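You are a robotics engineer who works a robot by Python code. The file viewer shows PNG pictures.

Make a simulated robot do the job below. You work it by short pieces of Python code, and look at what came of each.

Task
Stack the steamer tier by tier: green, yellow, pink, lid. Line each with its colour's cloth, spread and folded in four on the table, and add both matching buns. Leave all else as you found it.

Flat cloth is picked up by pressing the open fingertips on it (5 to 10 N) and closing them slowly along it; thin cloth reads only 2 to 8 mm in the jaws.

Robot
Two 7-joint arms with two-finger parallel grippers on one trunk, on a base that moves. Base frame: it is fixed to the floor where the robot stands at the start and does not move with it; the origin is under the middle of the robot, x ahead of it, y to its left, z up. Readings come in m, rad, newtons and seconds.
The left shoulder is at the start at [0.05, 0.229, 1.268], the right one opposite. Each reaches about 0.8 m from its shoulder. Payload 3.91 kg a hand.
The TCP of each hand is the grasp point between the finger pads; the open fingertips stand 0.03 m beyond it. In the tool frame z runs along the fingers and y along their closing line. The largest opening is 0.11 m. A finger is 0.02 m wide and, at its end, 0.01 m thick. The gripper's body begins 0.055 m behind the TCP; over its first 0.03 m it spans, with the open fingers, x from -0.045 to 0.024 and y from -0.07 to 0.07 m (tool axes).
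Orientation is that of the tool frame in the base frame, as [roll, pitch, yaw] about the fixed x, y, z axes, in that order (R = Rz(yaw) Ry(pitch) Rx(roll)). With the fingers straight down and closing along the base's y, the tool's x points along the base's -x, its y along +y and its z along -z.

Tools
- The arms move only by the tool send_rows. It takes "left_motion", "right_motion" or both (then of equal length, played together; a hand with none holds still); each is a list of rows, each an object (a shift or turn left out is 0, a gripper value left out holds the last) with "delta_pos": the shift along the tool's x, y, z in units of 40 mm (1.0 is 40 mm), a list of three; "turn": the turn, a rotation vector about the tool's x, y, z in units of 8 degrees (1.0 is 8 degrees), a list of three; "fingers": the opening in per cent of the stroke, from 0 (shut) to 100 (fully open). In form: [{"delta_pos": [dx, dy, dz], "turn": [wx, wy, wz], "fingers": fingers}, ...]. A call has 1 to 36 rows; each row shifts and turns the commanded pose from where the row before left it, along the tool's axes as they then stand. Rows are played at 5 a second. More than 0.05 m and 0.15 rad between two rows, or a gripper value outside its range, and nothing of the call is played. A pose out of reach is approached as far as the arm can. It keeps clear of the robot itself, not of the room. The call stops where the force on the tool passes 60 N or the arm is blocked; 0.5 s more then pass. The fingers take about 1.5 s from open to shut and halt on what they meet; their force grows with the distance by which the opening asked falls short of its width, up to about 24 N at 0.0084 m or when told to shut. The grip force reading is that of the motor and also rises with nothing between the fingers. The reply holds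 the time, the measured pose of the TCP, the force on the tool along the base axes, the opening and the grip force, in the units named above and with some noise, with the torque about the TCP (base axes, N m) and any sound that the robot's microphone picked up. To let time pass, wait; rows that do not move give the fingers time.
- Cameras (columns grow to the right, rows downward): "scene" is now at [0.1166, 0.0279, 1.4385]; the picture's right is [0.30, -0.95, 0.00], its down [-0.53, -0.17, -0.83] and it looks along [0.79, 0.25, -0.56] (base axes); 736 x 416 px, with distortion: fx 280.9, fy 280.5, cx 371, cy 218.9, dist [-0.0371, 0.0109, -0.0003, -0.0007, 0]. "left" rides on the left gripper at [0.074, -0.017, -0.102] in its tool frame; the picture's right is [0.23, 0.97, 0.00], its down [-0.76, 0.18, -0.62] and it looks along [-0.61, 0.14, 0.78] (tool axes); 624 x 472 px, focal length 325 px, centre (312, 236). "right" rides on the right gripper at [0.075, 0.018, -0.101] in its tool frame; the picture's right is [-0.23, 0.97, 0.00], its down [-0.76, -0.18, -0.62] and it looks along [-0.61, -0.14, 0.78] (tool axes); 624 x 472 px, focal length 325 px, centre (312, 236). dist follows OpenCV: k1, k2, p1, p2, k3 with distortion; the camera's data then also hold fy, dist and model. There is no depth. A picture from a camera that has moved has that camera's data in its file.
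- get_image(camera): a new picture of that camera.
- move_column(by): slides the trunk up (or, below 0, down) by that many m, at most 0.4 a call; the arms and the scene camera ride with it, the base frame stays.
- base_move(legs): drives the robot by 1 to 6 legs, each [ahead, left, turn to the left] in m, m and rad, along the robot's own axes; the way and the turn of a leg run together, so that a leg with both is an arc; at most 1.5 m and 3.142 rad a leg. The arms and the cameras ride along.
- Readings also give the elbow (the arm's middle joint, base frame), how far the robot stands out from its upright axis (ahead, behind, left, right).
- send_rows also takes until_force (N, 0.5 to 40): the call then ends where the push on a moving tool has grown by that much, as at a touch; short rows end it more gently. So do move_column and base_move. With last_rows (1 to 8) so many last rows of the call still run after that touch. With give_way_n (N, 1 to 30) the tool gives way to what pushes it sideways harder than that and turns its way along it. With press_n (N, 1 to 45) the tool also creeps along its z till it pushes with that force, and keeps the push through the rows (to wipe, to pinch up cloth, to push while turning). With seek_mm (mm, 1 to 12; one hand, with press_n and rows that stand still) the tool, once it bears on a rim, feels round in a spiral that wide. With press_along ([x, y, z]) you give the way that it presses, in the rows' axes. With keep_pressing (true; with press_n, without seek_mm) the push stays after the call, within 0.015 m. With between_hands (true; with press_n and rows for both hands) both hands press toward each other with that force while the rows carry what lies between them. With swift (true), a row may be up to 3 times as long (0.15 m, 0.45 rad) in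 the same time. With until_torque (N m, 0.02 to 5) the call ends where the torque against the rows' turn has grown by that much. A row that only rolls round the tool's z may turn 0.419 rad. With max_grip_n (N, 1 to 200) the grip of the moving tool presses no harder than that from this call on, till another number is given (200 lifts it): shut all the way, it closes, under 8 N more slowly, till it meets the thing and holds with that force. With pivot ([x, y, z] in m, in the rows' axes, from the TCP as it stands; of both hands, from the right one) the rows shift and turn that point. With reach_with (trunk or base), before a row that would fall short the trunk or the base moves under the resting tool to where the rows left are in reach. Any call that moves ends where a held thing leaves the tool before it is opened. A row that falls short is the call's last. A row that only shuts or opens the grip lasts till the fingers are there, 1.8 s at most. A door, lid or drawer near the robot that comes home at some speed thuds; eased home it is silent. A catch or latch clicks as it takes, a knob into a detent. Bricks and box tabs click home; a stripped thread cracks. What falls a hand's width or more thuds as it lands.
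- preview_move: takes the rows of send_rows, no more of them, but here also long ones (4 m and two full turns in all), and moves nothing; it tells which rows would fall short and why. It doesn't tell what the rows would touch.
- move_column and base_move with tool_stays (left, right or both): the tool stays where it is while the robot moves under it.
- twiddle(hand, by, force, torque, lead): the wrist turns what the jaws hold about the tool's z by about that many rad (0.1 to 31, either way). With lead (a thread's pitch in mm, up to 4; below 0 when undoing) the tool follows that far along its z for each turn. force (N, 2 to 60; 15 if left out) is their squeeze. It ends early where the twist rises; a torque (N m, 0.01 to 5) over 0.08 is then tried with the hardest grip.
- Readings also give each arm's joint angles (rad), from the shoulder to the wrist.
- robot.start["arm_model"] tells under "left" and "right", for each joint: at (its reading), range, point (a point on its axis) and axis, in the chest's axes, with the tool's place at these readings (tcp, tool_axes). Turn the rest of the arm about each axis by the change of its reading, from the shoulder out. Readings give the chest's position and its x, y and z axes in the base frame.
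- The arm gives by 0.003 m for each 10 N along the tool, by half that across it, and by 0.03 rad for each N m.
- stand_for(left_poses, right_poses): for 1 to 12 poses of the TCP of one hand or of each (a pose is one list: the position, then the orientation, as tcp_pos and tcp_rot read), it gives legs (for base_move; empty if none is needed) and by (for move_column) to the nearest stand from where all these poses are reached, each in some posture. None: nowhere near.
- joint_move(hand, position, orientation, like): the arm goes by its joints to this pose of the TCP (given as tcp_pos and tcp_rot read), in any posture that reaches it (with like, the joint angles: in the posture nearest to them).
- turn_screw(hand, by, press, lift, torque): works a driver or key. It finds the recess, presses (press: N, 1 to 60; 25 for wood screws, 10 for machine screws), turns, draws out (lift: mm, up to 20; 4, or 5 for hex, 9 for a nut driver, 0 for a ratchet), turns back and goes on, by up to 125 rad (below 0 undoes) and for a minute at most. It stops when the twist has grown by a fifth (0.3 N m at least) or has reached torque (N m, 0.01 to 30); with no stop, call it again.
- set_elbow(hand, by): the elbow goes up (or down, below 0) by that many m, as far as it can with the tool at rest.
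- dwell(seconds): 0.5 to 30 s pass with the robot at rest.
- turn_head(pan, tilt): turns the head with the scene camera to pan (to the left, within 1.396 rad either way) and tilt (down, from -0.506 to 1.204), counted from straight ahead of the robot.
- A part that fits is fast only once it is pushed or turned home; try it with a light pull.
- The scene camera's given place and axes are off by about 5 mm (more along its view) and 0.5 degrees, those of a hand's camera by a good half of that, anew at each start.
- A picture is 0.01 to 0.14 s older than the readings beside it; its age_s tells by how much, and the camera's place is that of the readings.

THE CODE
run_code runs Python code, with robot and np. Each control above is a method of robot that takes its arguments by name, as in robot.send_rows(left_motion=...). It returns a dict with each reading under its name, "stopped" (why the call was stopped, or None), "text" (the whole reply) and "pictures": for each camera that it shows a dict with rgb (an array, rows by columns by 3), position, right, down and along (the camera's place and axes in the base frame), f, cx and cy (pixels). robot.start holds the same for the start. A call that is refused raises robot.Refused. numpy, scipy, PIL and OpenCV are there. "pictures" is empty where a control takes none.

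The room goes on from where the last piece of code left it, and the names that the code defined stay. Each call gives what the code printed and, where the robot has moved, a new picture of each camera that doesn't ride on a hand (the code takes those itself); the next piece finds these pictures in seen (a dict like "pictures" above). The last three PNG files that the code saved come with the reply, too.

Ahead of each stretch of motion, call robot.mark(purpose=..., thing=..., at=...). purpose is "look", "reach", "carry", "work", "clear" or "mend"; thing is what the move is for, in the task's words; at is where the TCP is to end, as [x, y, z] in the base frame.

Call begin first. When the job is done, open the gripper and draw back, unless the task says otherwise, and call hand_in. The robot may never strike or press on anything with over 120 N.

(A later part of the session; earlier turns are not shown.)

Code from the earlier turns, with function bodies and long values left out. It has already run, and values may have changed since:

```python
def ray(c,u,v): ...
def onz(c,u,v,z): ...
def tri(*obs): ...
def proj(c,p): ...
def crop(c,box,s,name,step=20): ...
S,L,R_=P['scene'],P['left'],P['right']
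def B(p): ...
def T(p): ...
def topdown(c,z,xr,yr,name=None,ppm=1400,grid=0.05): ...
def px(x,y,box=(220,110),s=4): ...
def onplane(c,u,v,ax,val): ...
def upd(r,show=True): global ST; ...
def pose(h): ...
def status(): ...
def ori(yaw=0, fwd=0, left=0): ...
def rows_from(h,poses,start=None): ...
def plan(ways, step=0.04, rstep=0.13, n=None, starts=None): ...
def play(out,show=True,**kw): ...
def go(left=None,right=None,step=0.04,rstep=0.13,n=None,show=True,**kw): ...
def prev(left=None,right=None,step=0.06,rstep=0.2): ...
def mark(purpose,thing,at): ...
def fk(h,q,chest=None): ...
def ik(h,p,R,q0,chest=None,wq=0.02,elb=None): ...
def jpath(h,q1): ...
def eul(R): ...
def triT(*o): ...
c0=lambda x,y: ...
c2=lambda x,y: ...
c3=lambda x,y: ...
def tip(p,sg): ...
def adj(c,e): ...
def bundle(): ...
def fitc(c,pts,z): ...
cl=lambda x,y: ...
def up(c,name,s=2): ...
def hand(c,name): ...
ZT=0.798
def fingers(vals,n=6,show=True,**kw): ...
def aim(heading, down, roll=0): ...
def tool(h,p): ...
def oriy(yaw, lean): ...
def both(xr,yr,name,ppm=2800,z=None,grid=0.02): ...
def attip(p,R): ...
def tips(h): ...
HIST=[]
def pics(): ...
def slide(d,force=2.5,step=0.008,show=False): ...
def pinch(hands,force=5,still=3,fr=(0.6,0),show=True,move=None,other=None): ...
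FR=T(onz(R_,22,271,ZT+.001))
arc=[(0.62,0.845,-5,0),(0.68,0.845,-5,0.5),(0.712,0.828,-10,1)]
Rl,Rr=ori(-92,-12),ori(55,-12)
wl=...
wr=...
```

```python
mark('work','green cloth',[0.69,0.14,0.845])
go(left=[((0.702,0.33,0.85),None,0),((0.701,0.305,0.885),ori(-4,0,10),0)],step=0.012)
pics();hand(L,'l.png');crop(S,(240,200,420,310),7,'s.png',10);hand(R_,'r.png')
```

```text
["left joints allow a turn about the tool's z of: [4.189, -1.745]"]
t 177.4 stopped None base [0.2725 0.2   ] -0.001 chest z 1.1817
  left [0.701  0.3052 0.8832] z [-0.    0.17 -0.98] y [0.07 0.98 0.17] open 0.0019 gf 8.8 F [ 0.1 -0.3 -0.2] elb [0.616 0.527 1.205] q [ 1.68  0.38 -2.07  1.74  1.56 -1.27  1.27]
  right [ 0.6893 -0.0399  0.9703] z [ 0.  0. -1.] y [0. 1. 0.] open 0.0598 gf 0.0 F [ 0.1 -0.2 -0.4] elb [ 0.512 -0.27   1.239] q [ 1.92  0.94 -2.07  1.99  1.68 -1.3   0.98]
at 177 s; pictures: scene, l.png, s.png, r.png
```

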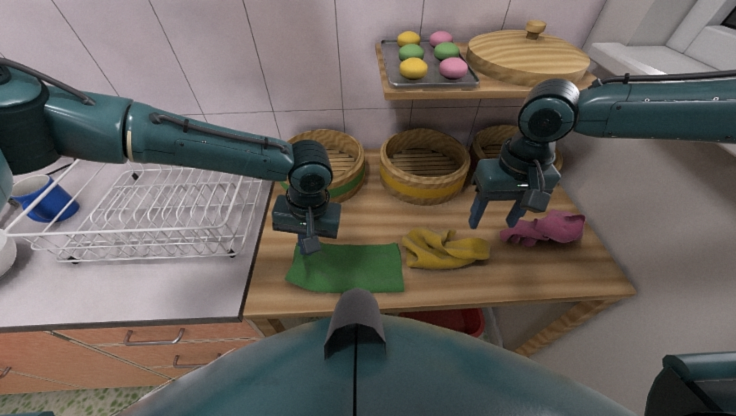

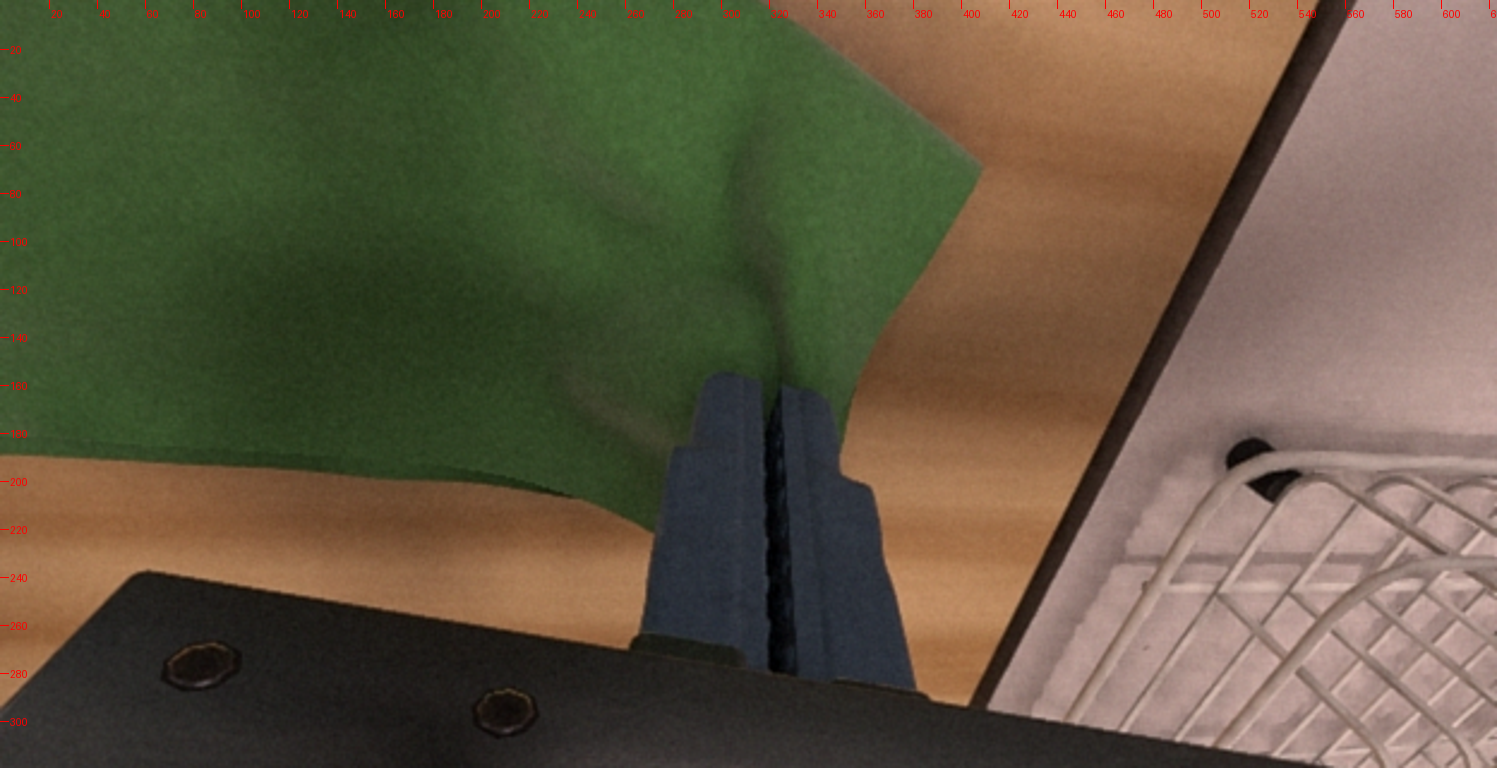

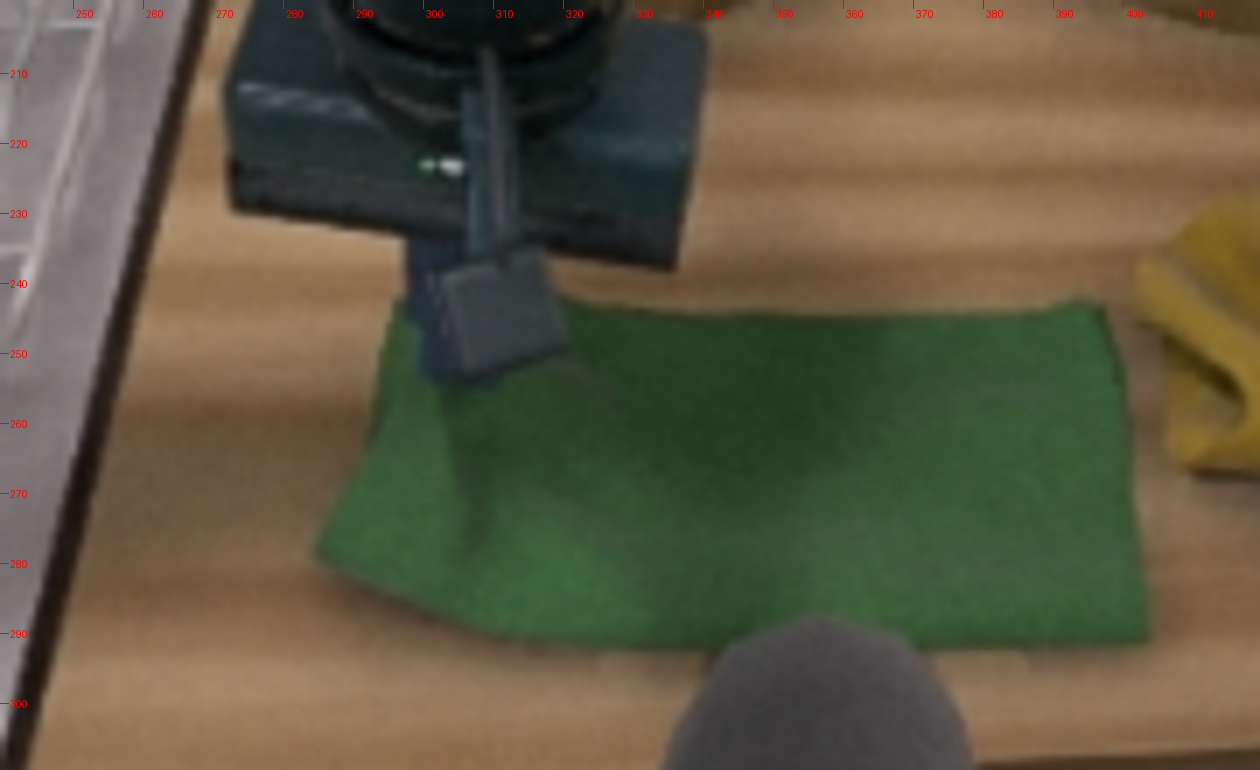

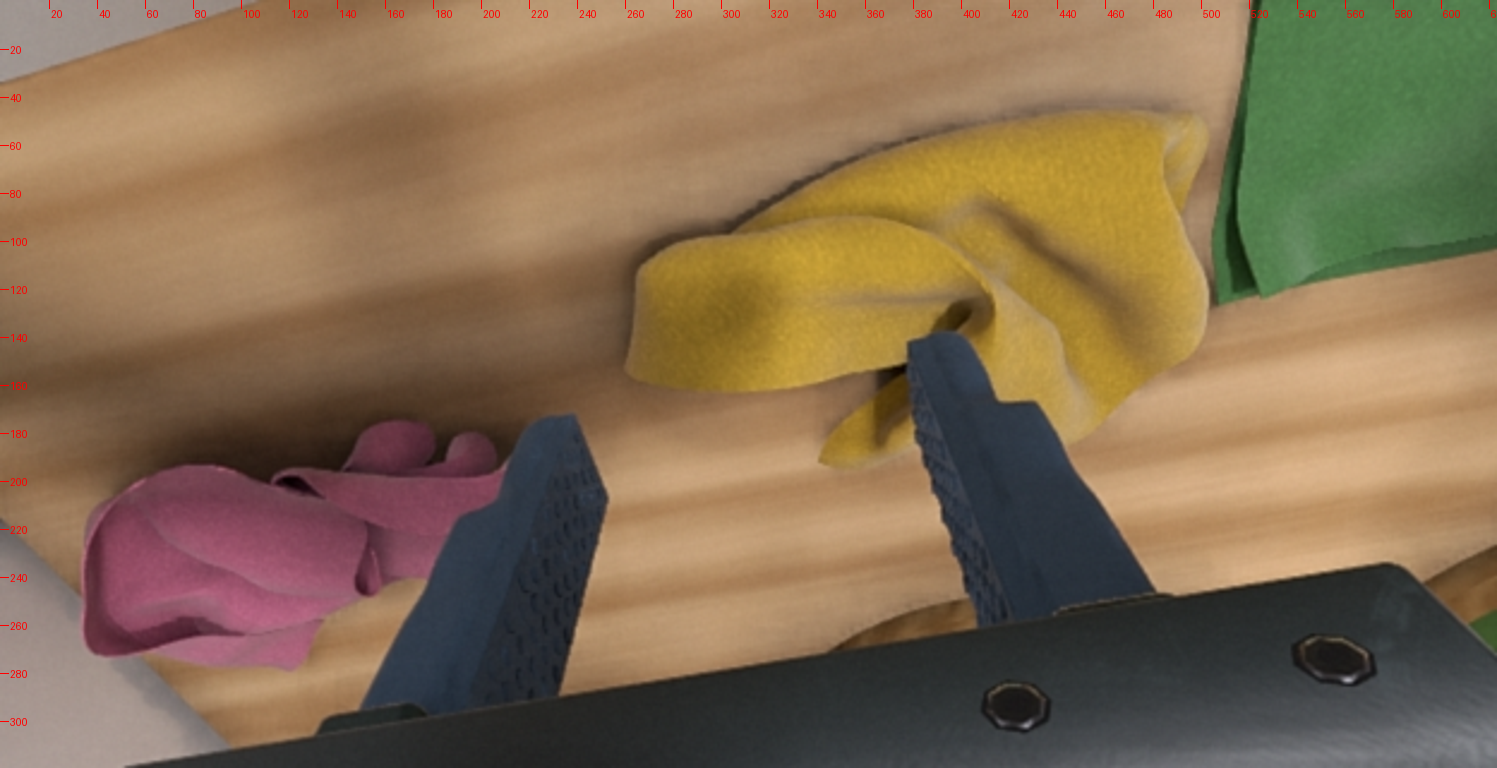

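```python
for p in [(0.66,0.355,0.8),(0.70,0.345,0.8),(0.73,0.343,0.8),(0.763,0.345,0.8),(0.76,0.32,0.8),(0.755,0.29,0.8)]:
    print(p,proj(L,B(p))[0].round(),proj(S,B(p))[0].round())
print(triT((L,409,69),(S,284,279)))
```

```text
(0.66, 0.355, 0.8) [388.  69.] [287. 282.]
(0.7, 0.345, 0.8) [353. 137.] [295. 266.]
(0.73, 0.343, 0.8) [340. 180.] [297. 254.]
(0.763, 0.345, 0.8) [333. 220.] [298. 242.]
(0.76, 0.32, 0.8) [300. 215.] [309. 243.]
(0.755, 0.29, 0.8) [258. 208.] [321. 244.]
(array([0.6548, 0.3554, 0.8239]), [0.0004, 0.0004])
at 177 s; pictures: none, as the robot has not moved
```

```python
status()
pics()
hand(L,'l.png'); hand(R_,'r.png')
crop(S,(200,150,560,416),3,'s.png')
```

```text
t 177.4 stopped None base [0.2725 0.2   ] -0.001 chest z 1.1817
  left [0.701  0.3052 0.8832] z [-0.    0.17 -0.98] y [0.07 0.98 0.17] open 0.0019 gf 8.8 F [ 0.1 -0.3 -0.2] elb [0.616 0.527 1.205] q [ 1.68  0.38 -2.07  1.74  1.56 -1.27  1.27]
  right [ 0.6893 -0.0399  0.9703] z [ 0.  0. -1.] y [0. 1. 0.] open 0.0598 gf 0.0 F [ 0.1 -0.2 -0.4] elb [ 0.512 -0.27   1.239] q [ 1.92  0.94 -2.07  1.99  1.68 -1.3   0.98]
at 177 s; pictures: l.png, r.png, s.png
```

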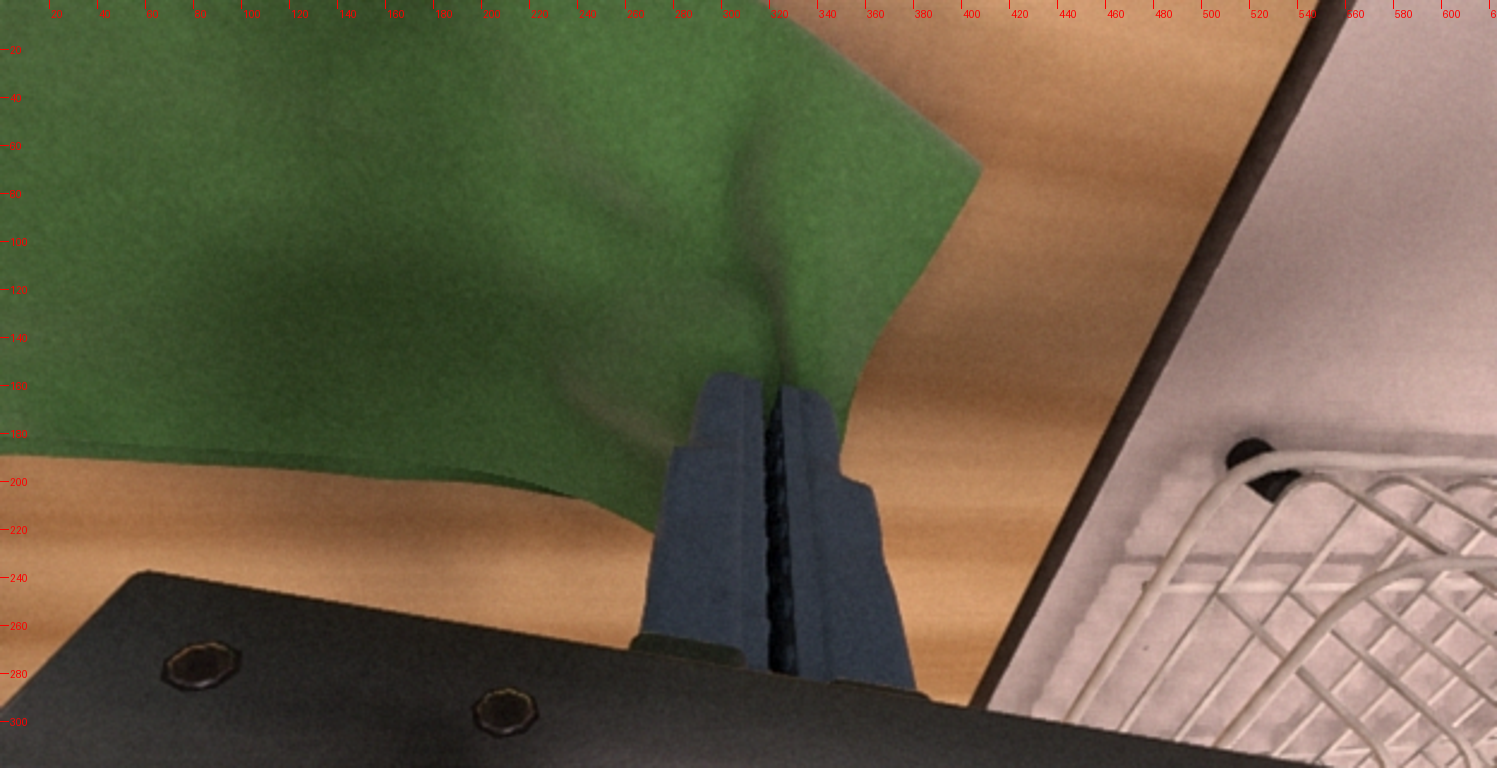

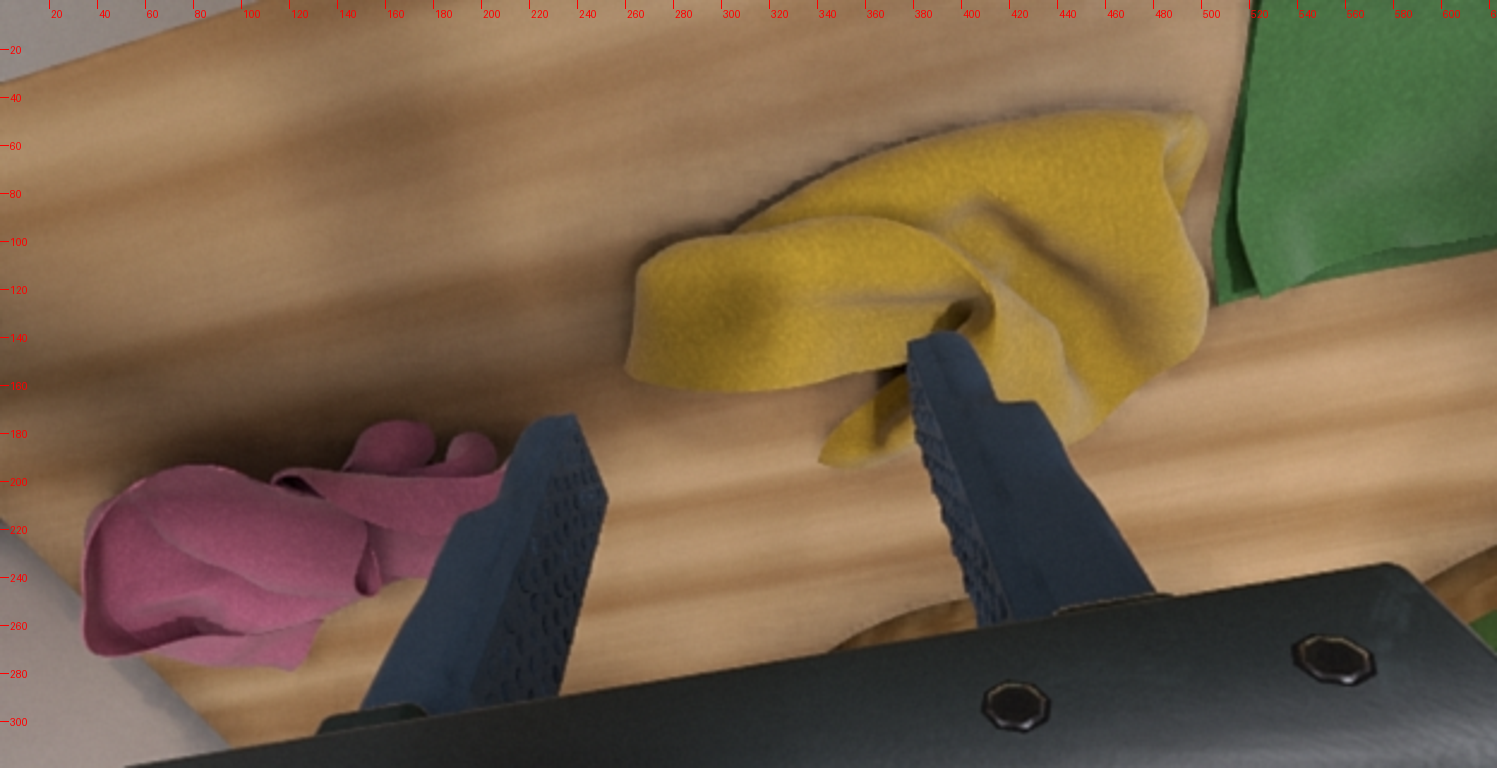

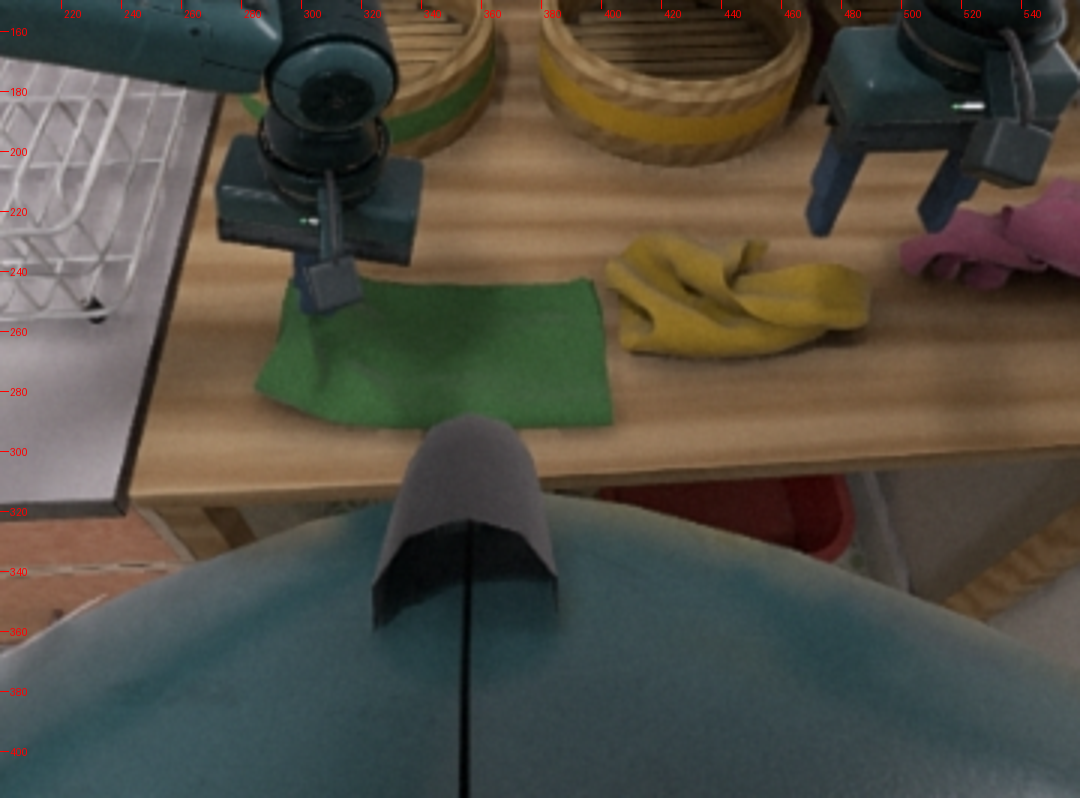

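```python
mark('work','green cloth',[0.69,0.14,0.845])
R1=ori(-4,0,20);R2=ori(-4,0,25)
go(left=[(attip([0.698,0.27,0.868],R1),R1,None),(attip([0.695,0.225,0.872],R2),R2,None)],step=0.02)
pics(); hand(L,'l.png'); crop(S,(240,190,440,320),6,'s.png')
```

```text
["left joints allow a turn about the tool's z of: [4.363, -1.571]"]
t 179.0 stopped None base [0.2725 0.2   ] -0.001 chest z 1.1811
  left [0.6949 0.2119 0.8998] z [-0.    0.42 -0.91] y [0.07 0.9  0.42] open 0.0019 gf 9.1 F [ 0.3 -0.3  0.2] elb [0.63  0.395 1.201] q [ 1.66 -0.05 -2.05  1.42  1.68 -1.54  1.35]
  right [ 0.6892 -0.0401  0.9703] z [ 0.  0. -1.] y [0. 1. 0.] open 0.0598 gf 0.0 F [ 0.  -0.4 -0.5] elb [ 0.512 -0.27   1.239] q [ 1.92  0.94 -2.07  1.99  1.68 -1.3   0.98]
at 179 s; pictures: scene, l.png, s.png
```

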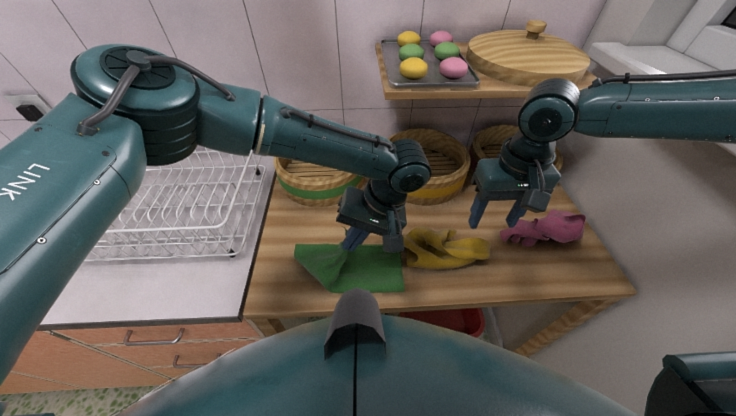

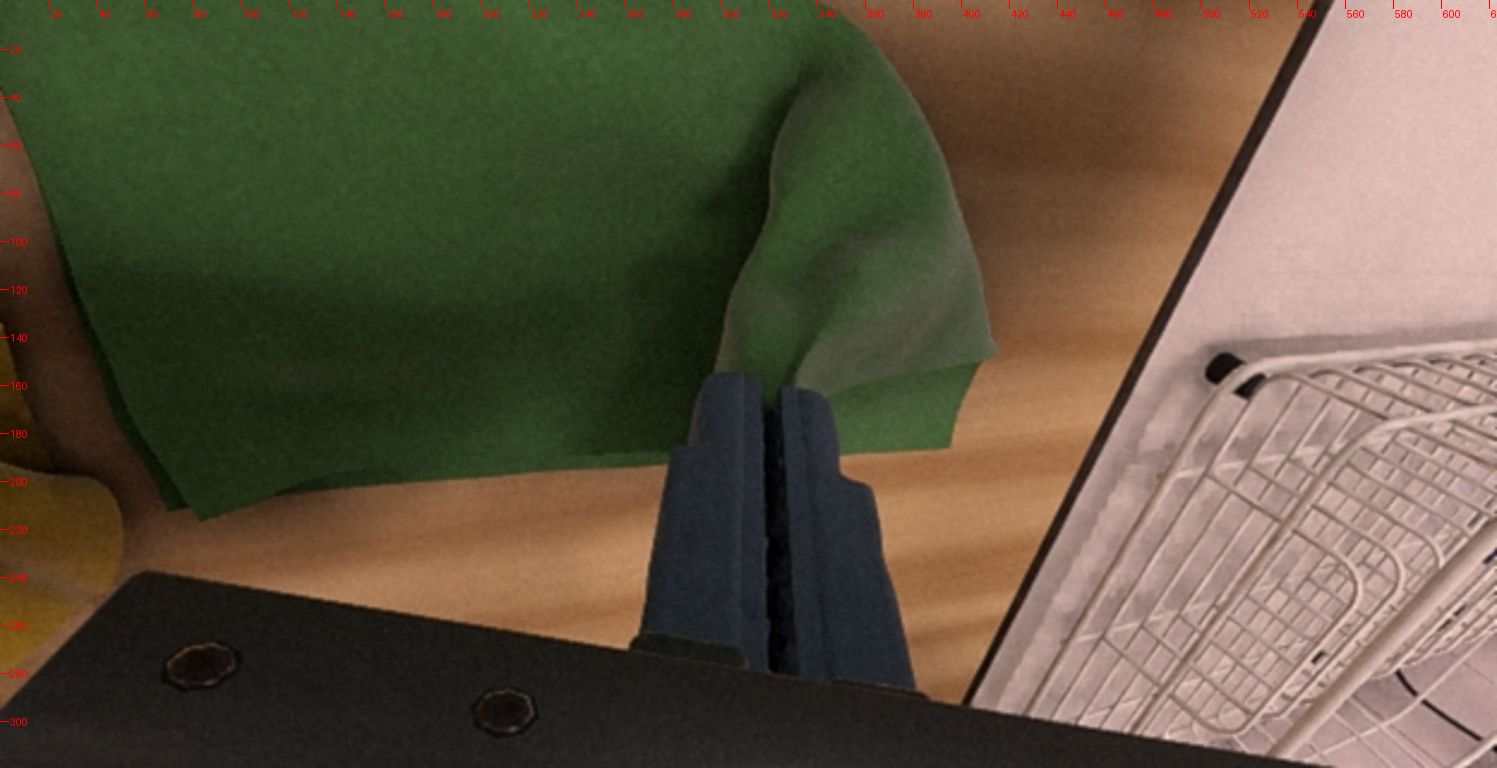

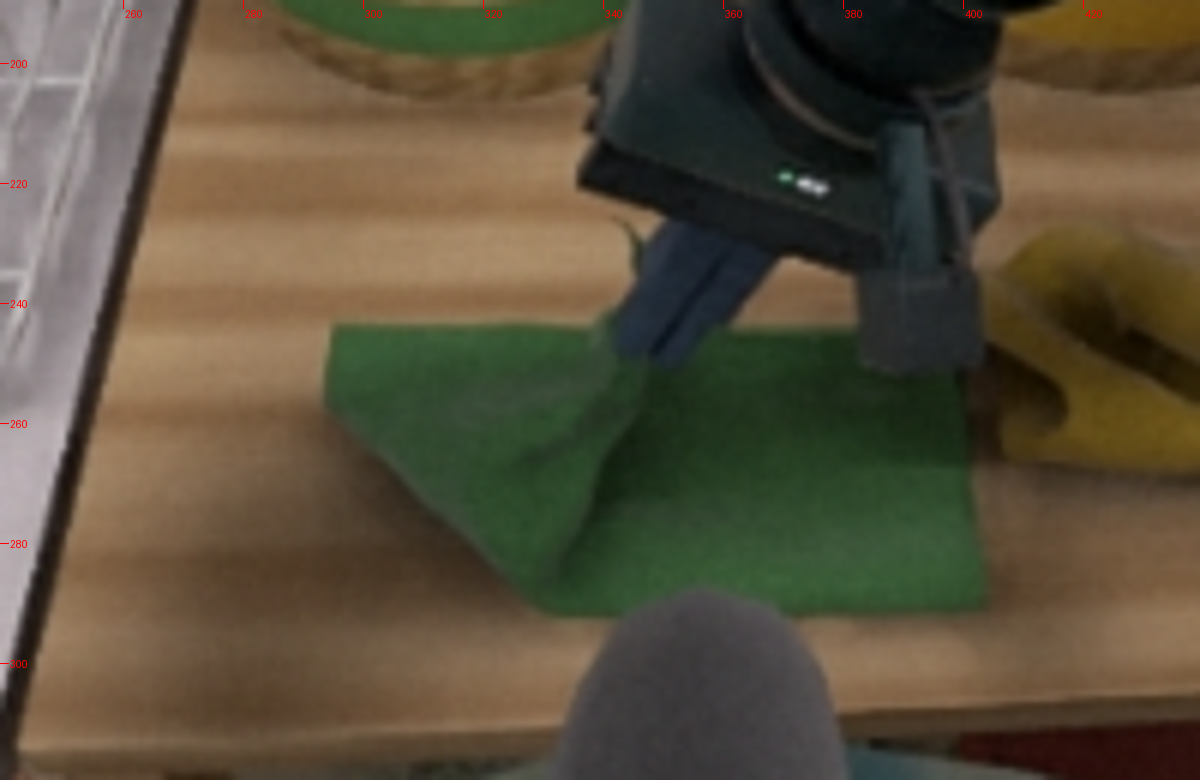

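```python
for uv in [(293.0,243.5),(403.5,291)]: print(T(onz(S,*uv,ZT+0.001)).round(4))
for uv in [(395,186),(69,212),(83,216),(280,193)]: print(T(onz(L,*uv,ZT+0.001)).round(4))
print(triT((S,292,256),(L,414,146)))
print(tips('left'))
topdown(S,ZT+0.002,(0.58,0.86),(0.05,0.43),'t.png',3000,0.02)
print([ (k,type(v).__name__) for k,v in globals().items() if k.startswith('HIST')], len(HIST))
```

```text
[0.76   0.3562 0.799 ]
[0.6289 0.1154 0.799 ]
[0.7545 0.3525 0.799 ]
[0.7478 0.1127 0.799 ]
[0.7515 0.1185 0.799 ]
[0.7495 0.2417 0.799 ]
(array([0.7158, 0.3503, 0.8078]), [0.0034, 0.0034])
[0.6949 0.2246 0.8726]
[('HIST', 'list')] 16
at 179 s; pictures: t.png
```

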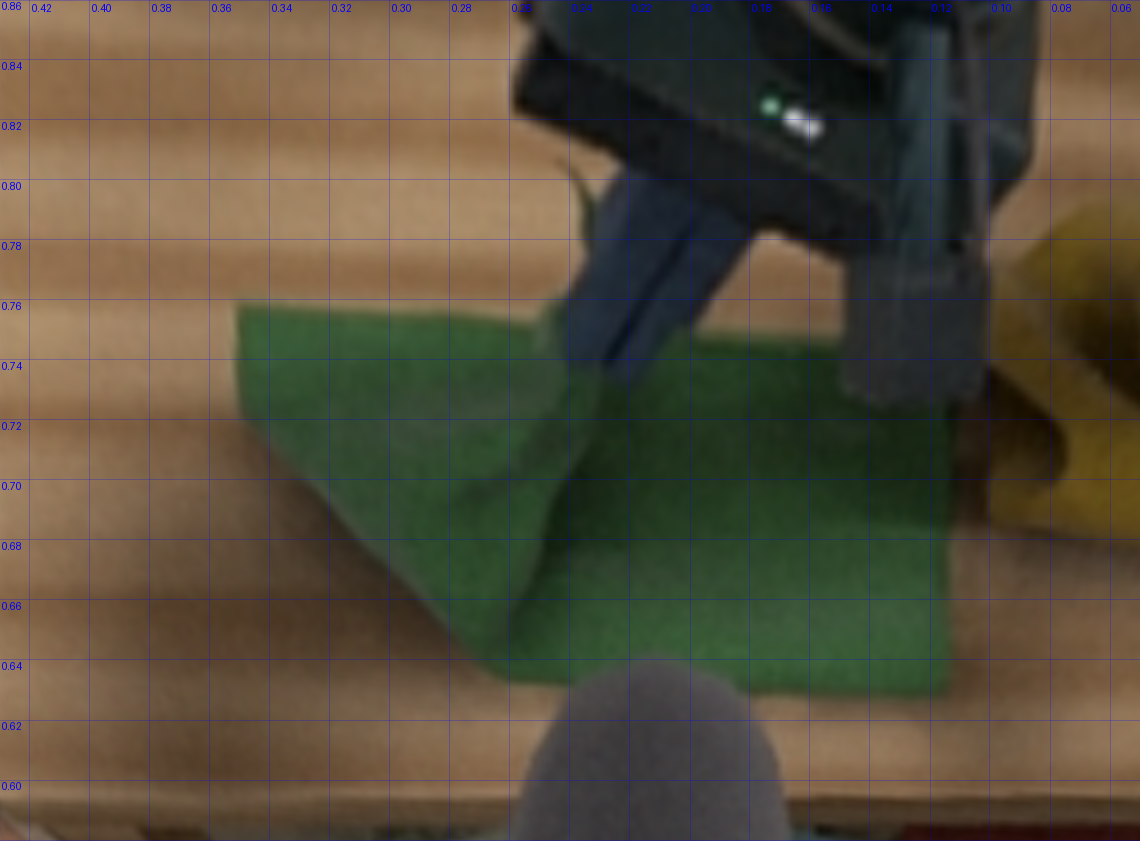

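```python
mark('mend','green cloth',[0.701,0.33,0.843])
R1=ori(-4,0,10);R2=ori(-4,0,0)
go(left=[(attip([0.699,0.29,0.858],R1),R1,None),(attip([0.701,0.328,0.818],R2),R2,None)],step=0.025)
pics(); hand(L,'l.png'); topdown(S,ZT+0.002,(0.58,0.86),(0.05,0.43),'t.png',3000,0.02)
```

```text
["left joints allow a turn about the tool's z of: [4.189, -1.745]"]
t 180.9 stopped None base [0.2725 0.2   ] -0.001 chest z 1.1818
  left [0.7015 0.3291 0.8471] z [-0.   -0.01 -1.  ] y [ 0.07  1.   -0.01] open 0.0019 gf 8.9 F [-0.1 -0.3  0. ] elb [0.598 0.571 1.183] q [ 1.61  0.53 -2.1   1.77  1.51 -1.06  1.17]
  right [ 0.6893 -0.04    0.9703] z [ 0.  0. -1.] y [0. 1. 0.] open 0.0598 gf 0.0 F [ 0.2 -0.2 -0.4] elb [ 0.512 -0.27   1.239] q [ 1.92  0.94 -2.07  1.99  1.68 -1.29  0.98]
at 181 s; pictures: scene, l.png, t.png
```

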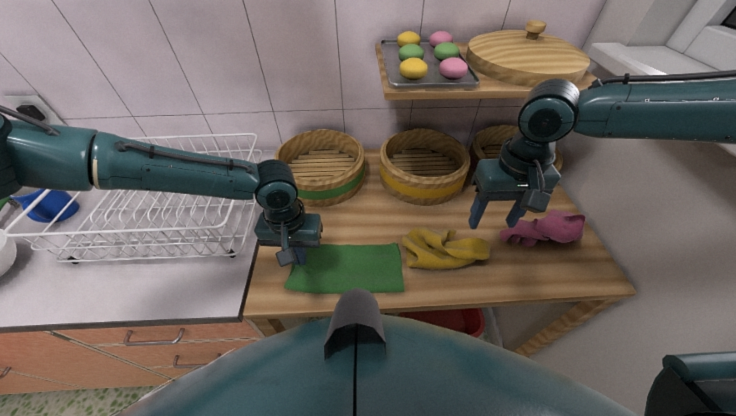

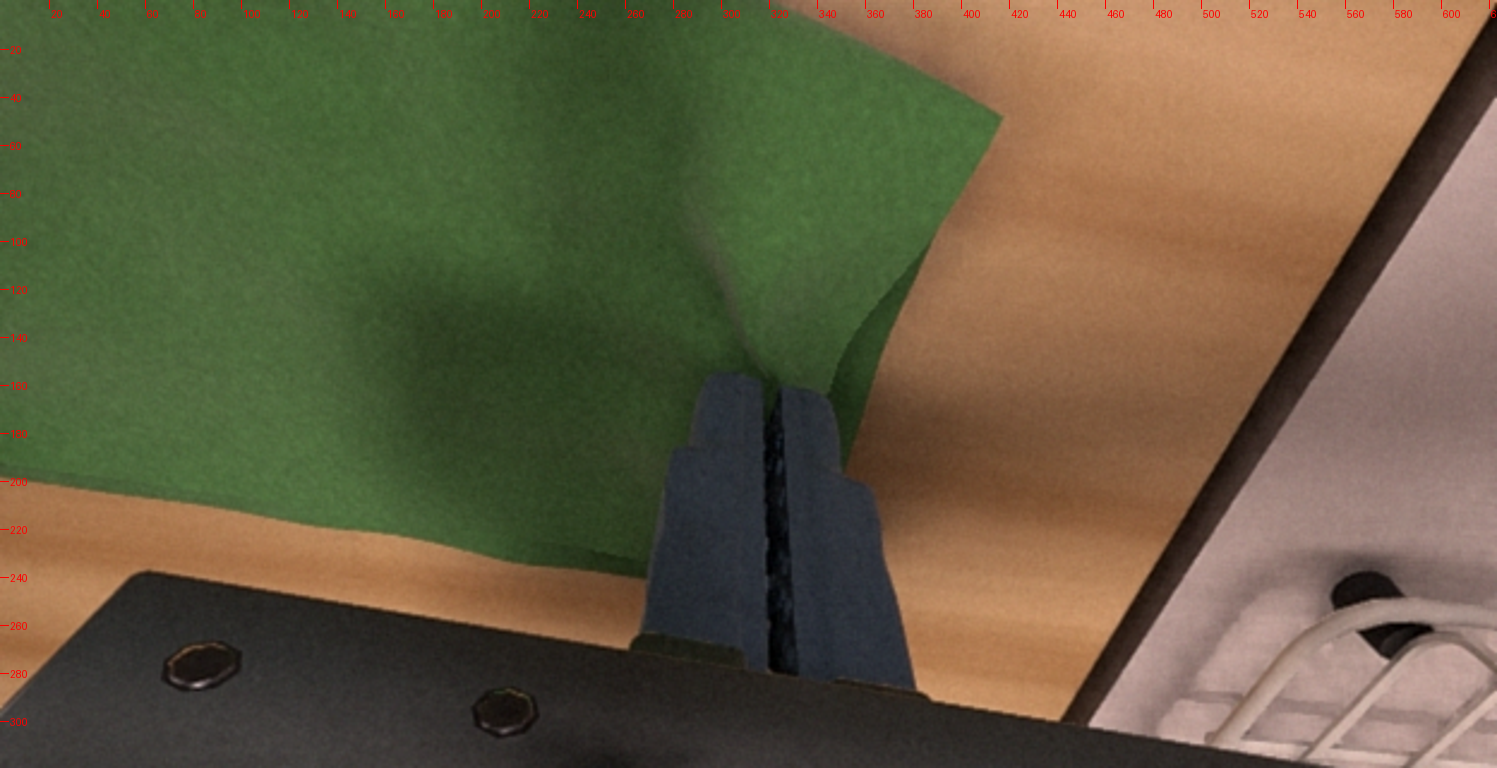

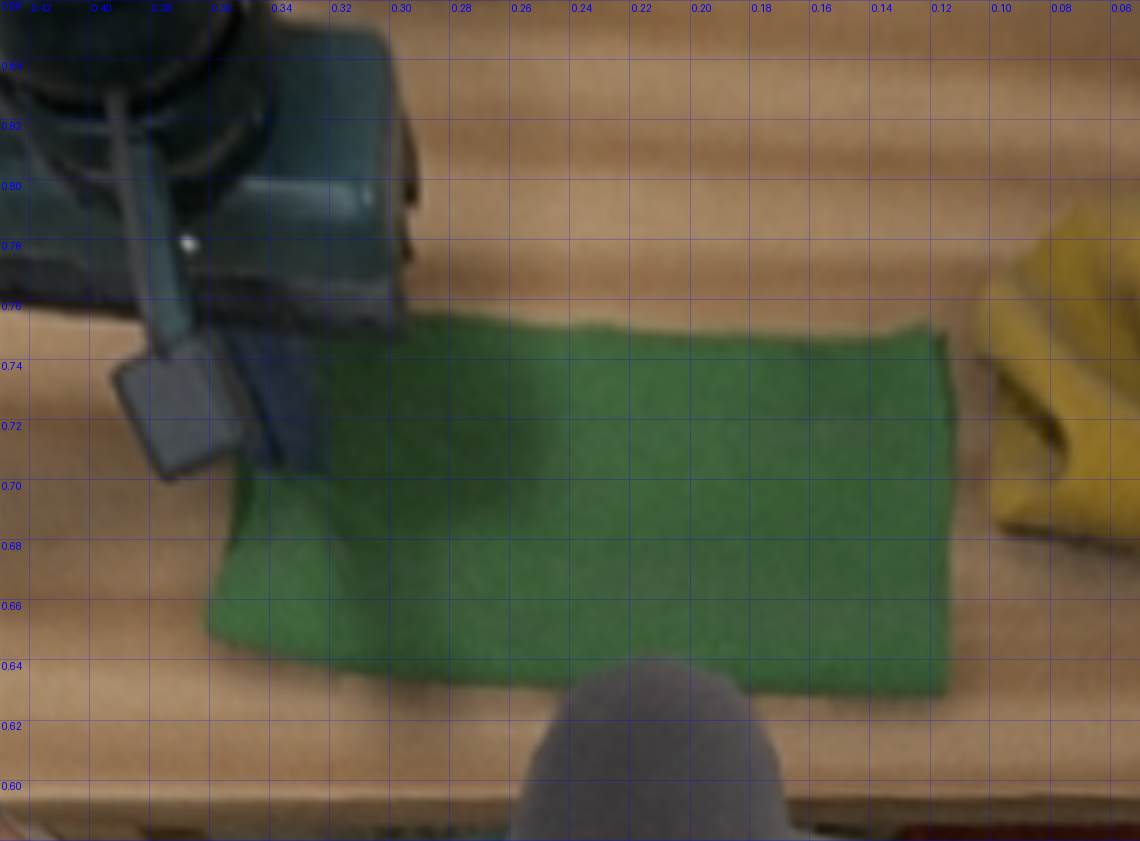

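```python
mark('reach','green cloth',[0.696,0.234,0.832])
R2=ori(-2.5,0,0)
go(left=[([0.7015,0.332,0.844],None,0.03)],n=2,show=False)
go(left=[([0.701,0.335,0.872],R2,0.04),([0.698,0.28,0.885],R2,0.06),([0.696,0.234,0.862],R2,0.06)],step=0.03)
pics(); hand(L,'l.png'); topdown(S,ZT+0.002,(0.58,0.86),(0.05,0.43),'t.png',3000,0.02); topdown(L,ZT+0.002,(0.58,0.86),(0.05,0.43),'t2.png',3000,0.02)
```

```text
["left joints allow a turn about the tool's z of: [4.014, -1.745]"]
["left joints allow a turn about the tool's z of: [4.189, -1.571]"]
t 183.3 stopped None base [0.2725 0.2001] -0.001 chest z 1.1807
  left [0.6957 0.2332 0.8615] z [-0.  0. -1.] y [0.05 1.   0.  ] open 0.06 gf 0.0 F [-0.3 -0.2 -0.1] elb [0.625 0.495 1.18 ] q [ 1.6   0.27 -2.02  1.66  1.56 -1.13  1.33]
  right [ 0.6893 -0.0399  0.9704] z [ 0.  0. -1.] y [0. 1. 0.] open 0.0598 gf 0.1 F [ 0.2 -0.3 -0.6] elb [ 0.512 -0.27   1.239] q [ 1.92  0.94 -2.07  1.99  1.68 -1.3   0.98]
at 183 s; pictures: scene, l.png, t.png, t2.png
```

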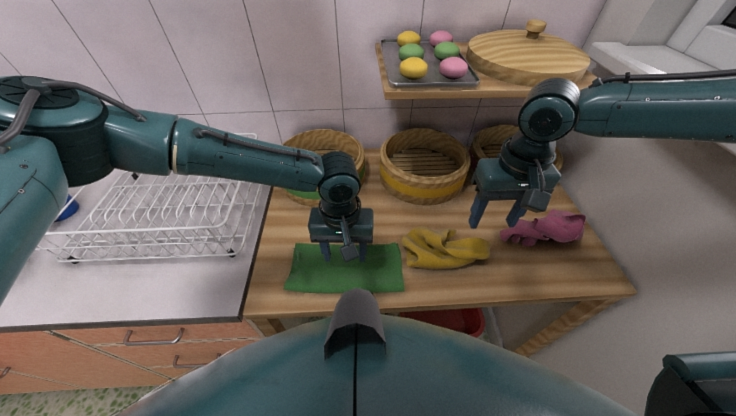

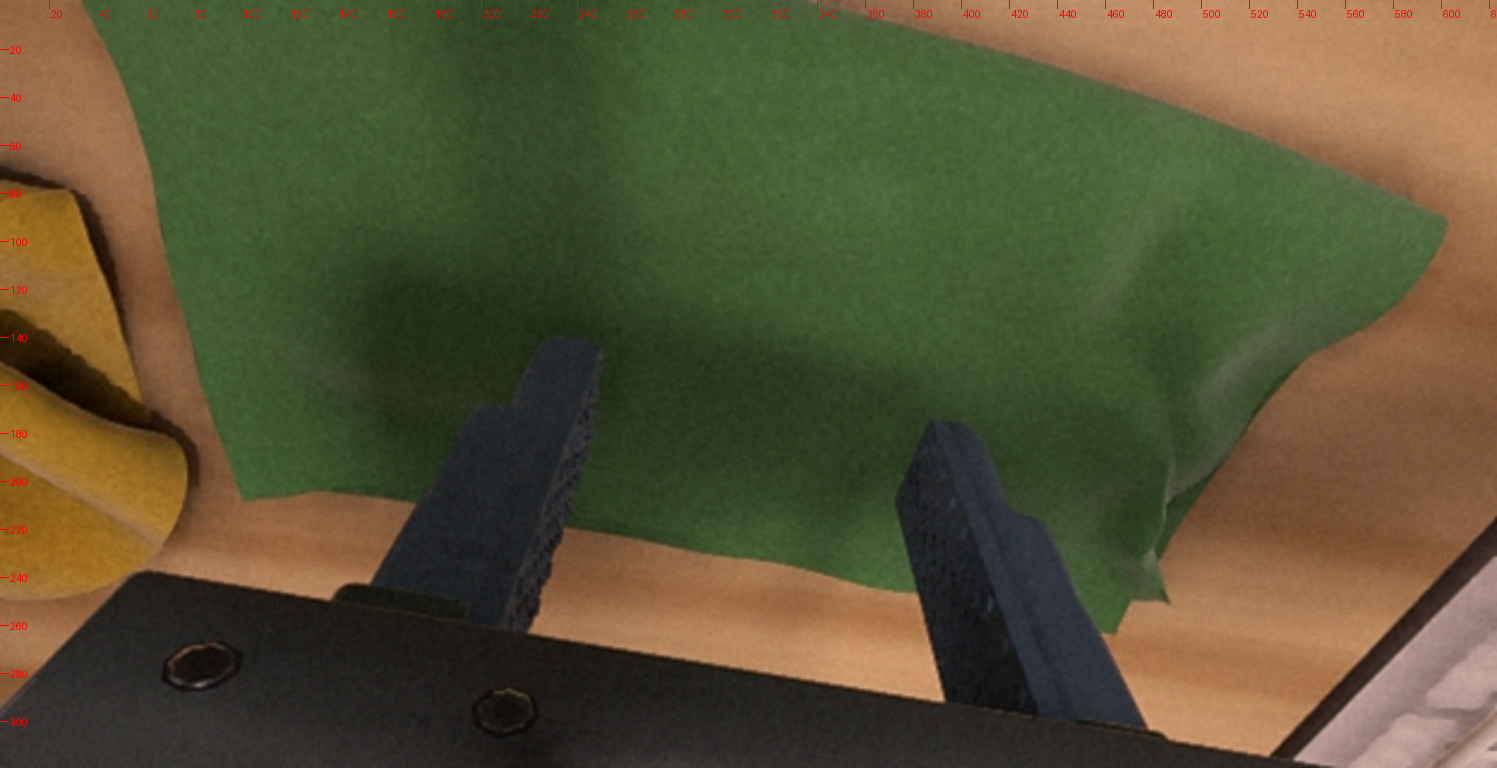

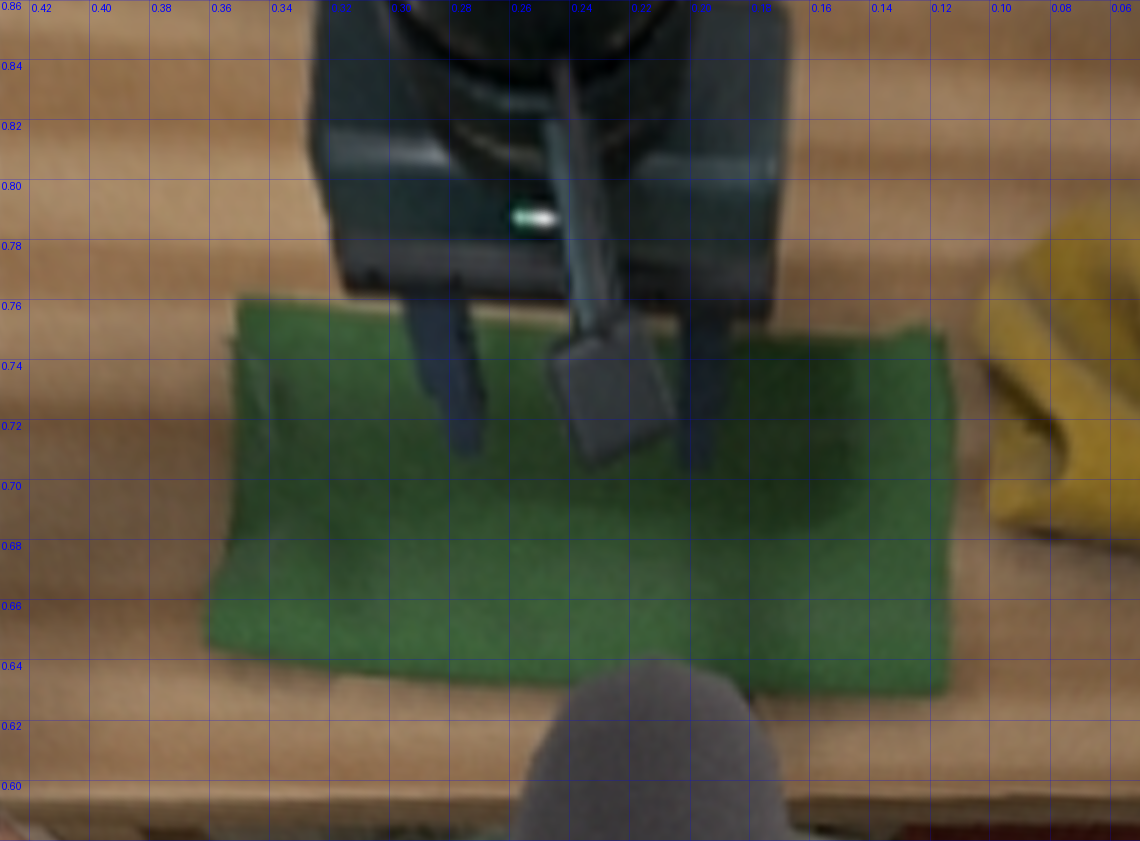

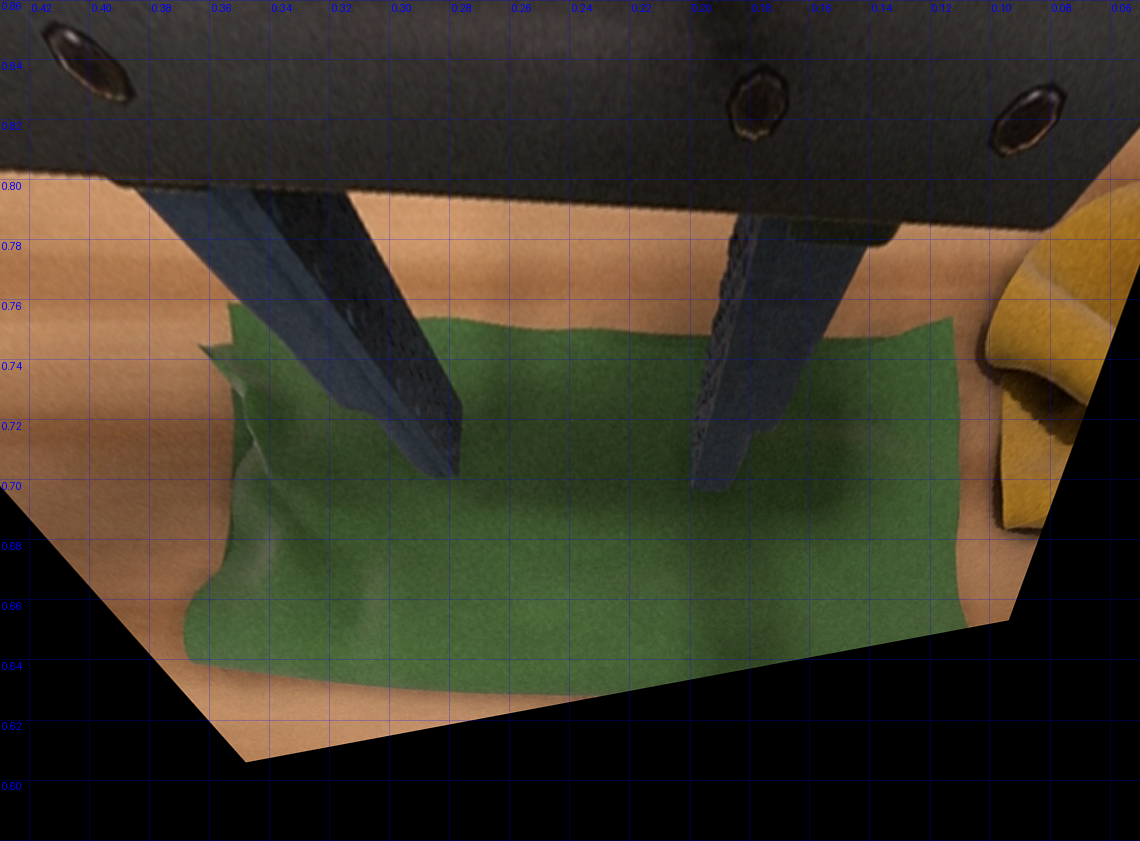

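```python
go(left=[([0.696,0.2335,0.835],R2,None)],step=0.015,show=False)
pinch(['left'],6,still=2,fr=(0.5,0,0))
pics(); hand(L,'l.png'); topdown(S,ZT+0.002,(0.58,0.86),(0.05,0.43),'t.png',3000,0.02)
```

```text
["left joints allow a turn about the tool's z of: [4.189, -1.571]"]
t 190.8 stopped None base [0.2725 0.2   ] -0.001 chest z 1.1806
  left [0.6967 0.234  0.8297] z [ 0.01 -0.01 -1.  ] y [ 0.05  1.   -0.01] open 0.002 gf 9.7 F [-0.7 -0.8  5.1] elb [0.625 0.493 1.158] q [ 1.52  0.26 -2.04  1.62  1.49 -1.09  1.34]
  right [ 0.689  -0.0399  0.9704] z [ 0.  0. -1.] y [0. 1. 0.] open 0.0598 gf 0.1 F [ 0.3 -0.5 -0.6] elb [ 0.512 -0.27   1.239] q [ 1.92  0.94 -2.07  1.99  1.68 -1.3   0.98]
['left_mean force: [-0.72, -0.15, 5.33]', 'right_mean force: [0.29, -0.35, -0.59]']
at 191 s; pictures: scene, l.png, t.png
```

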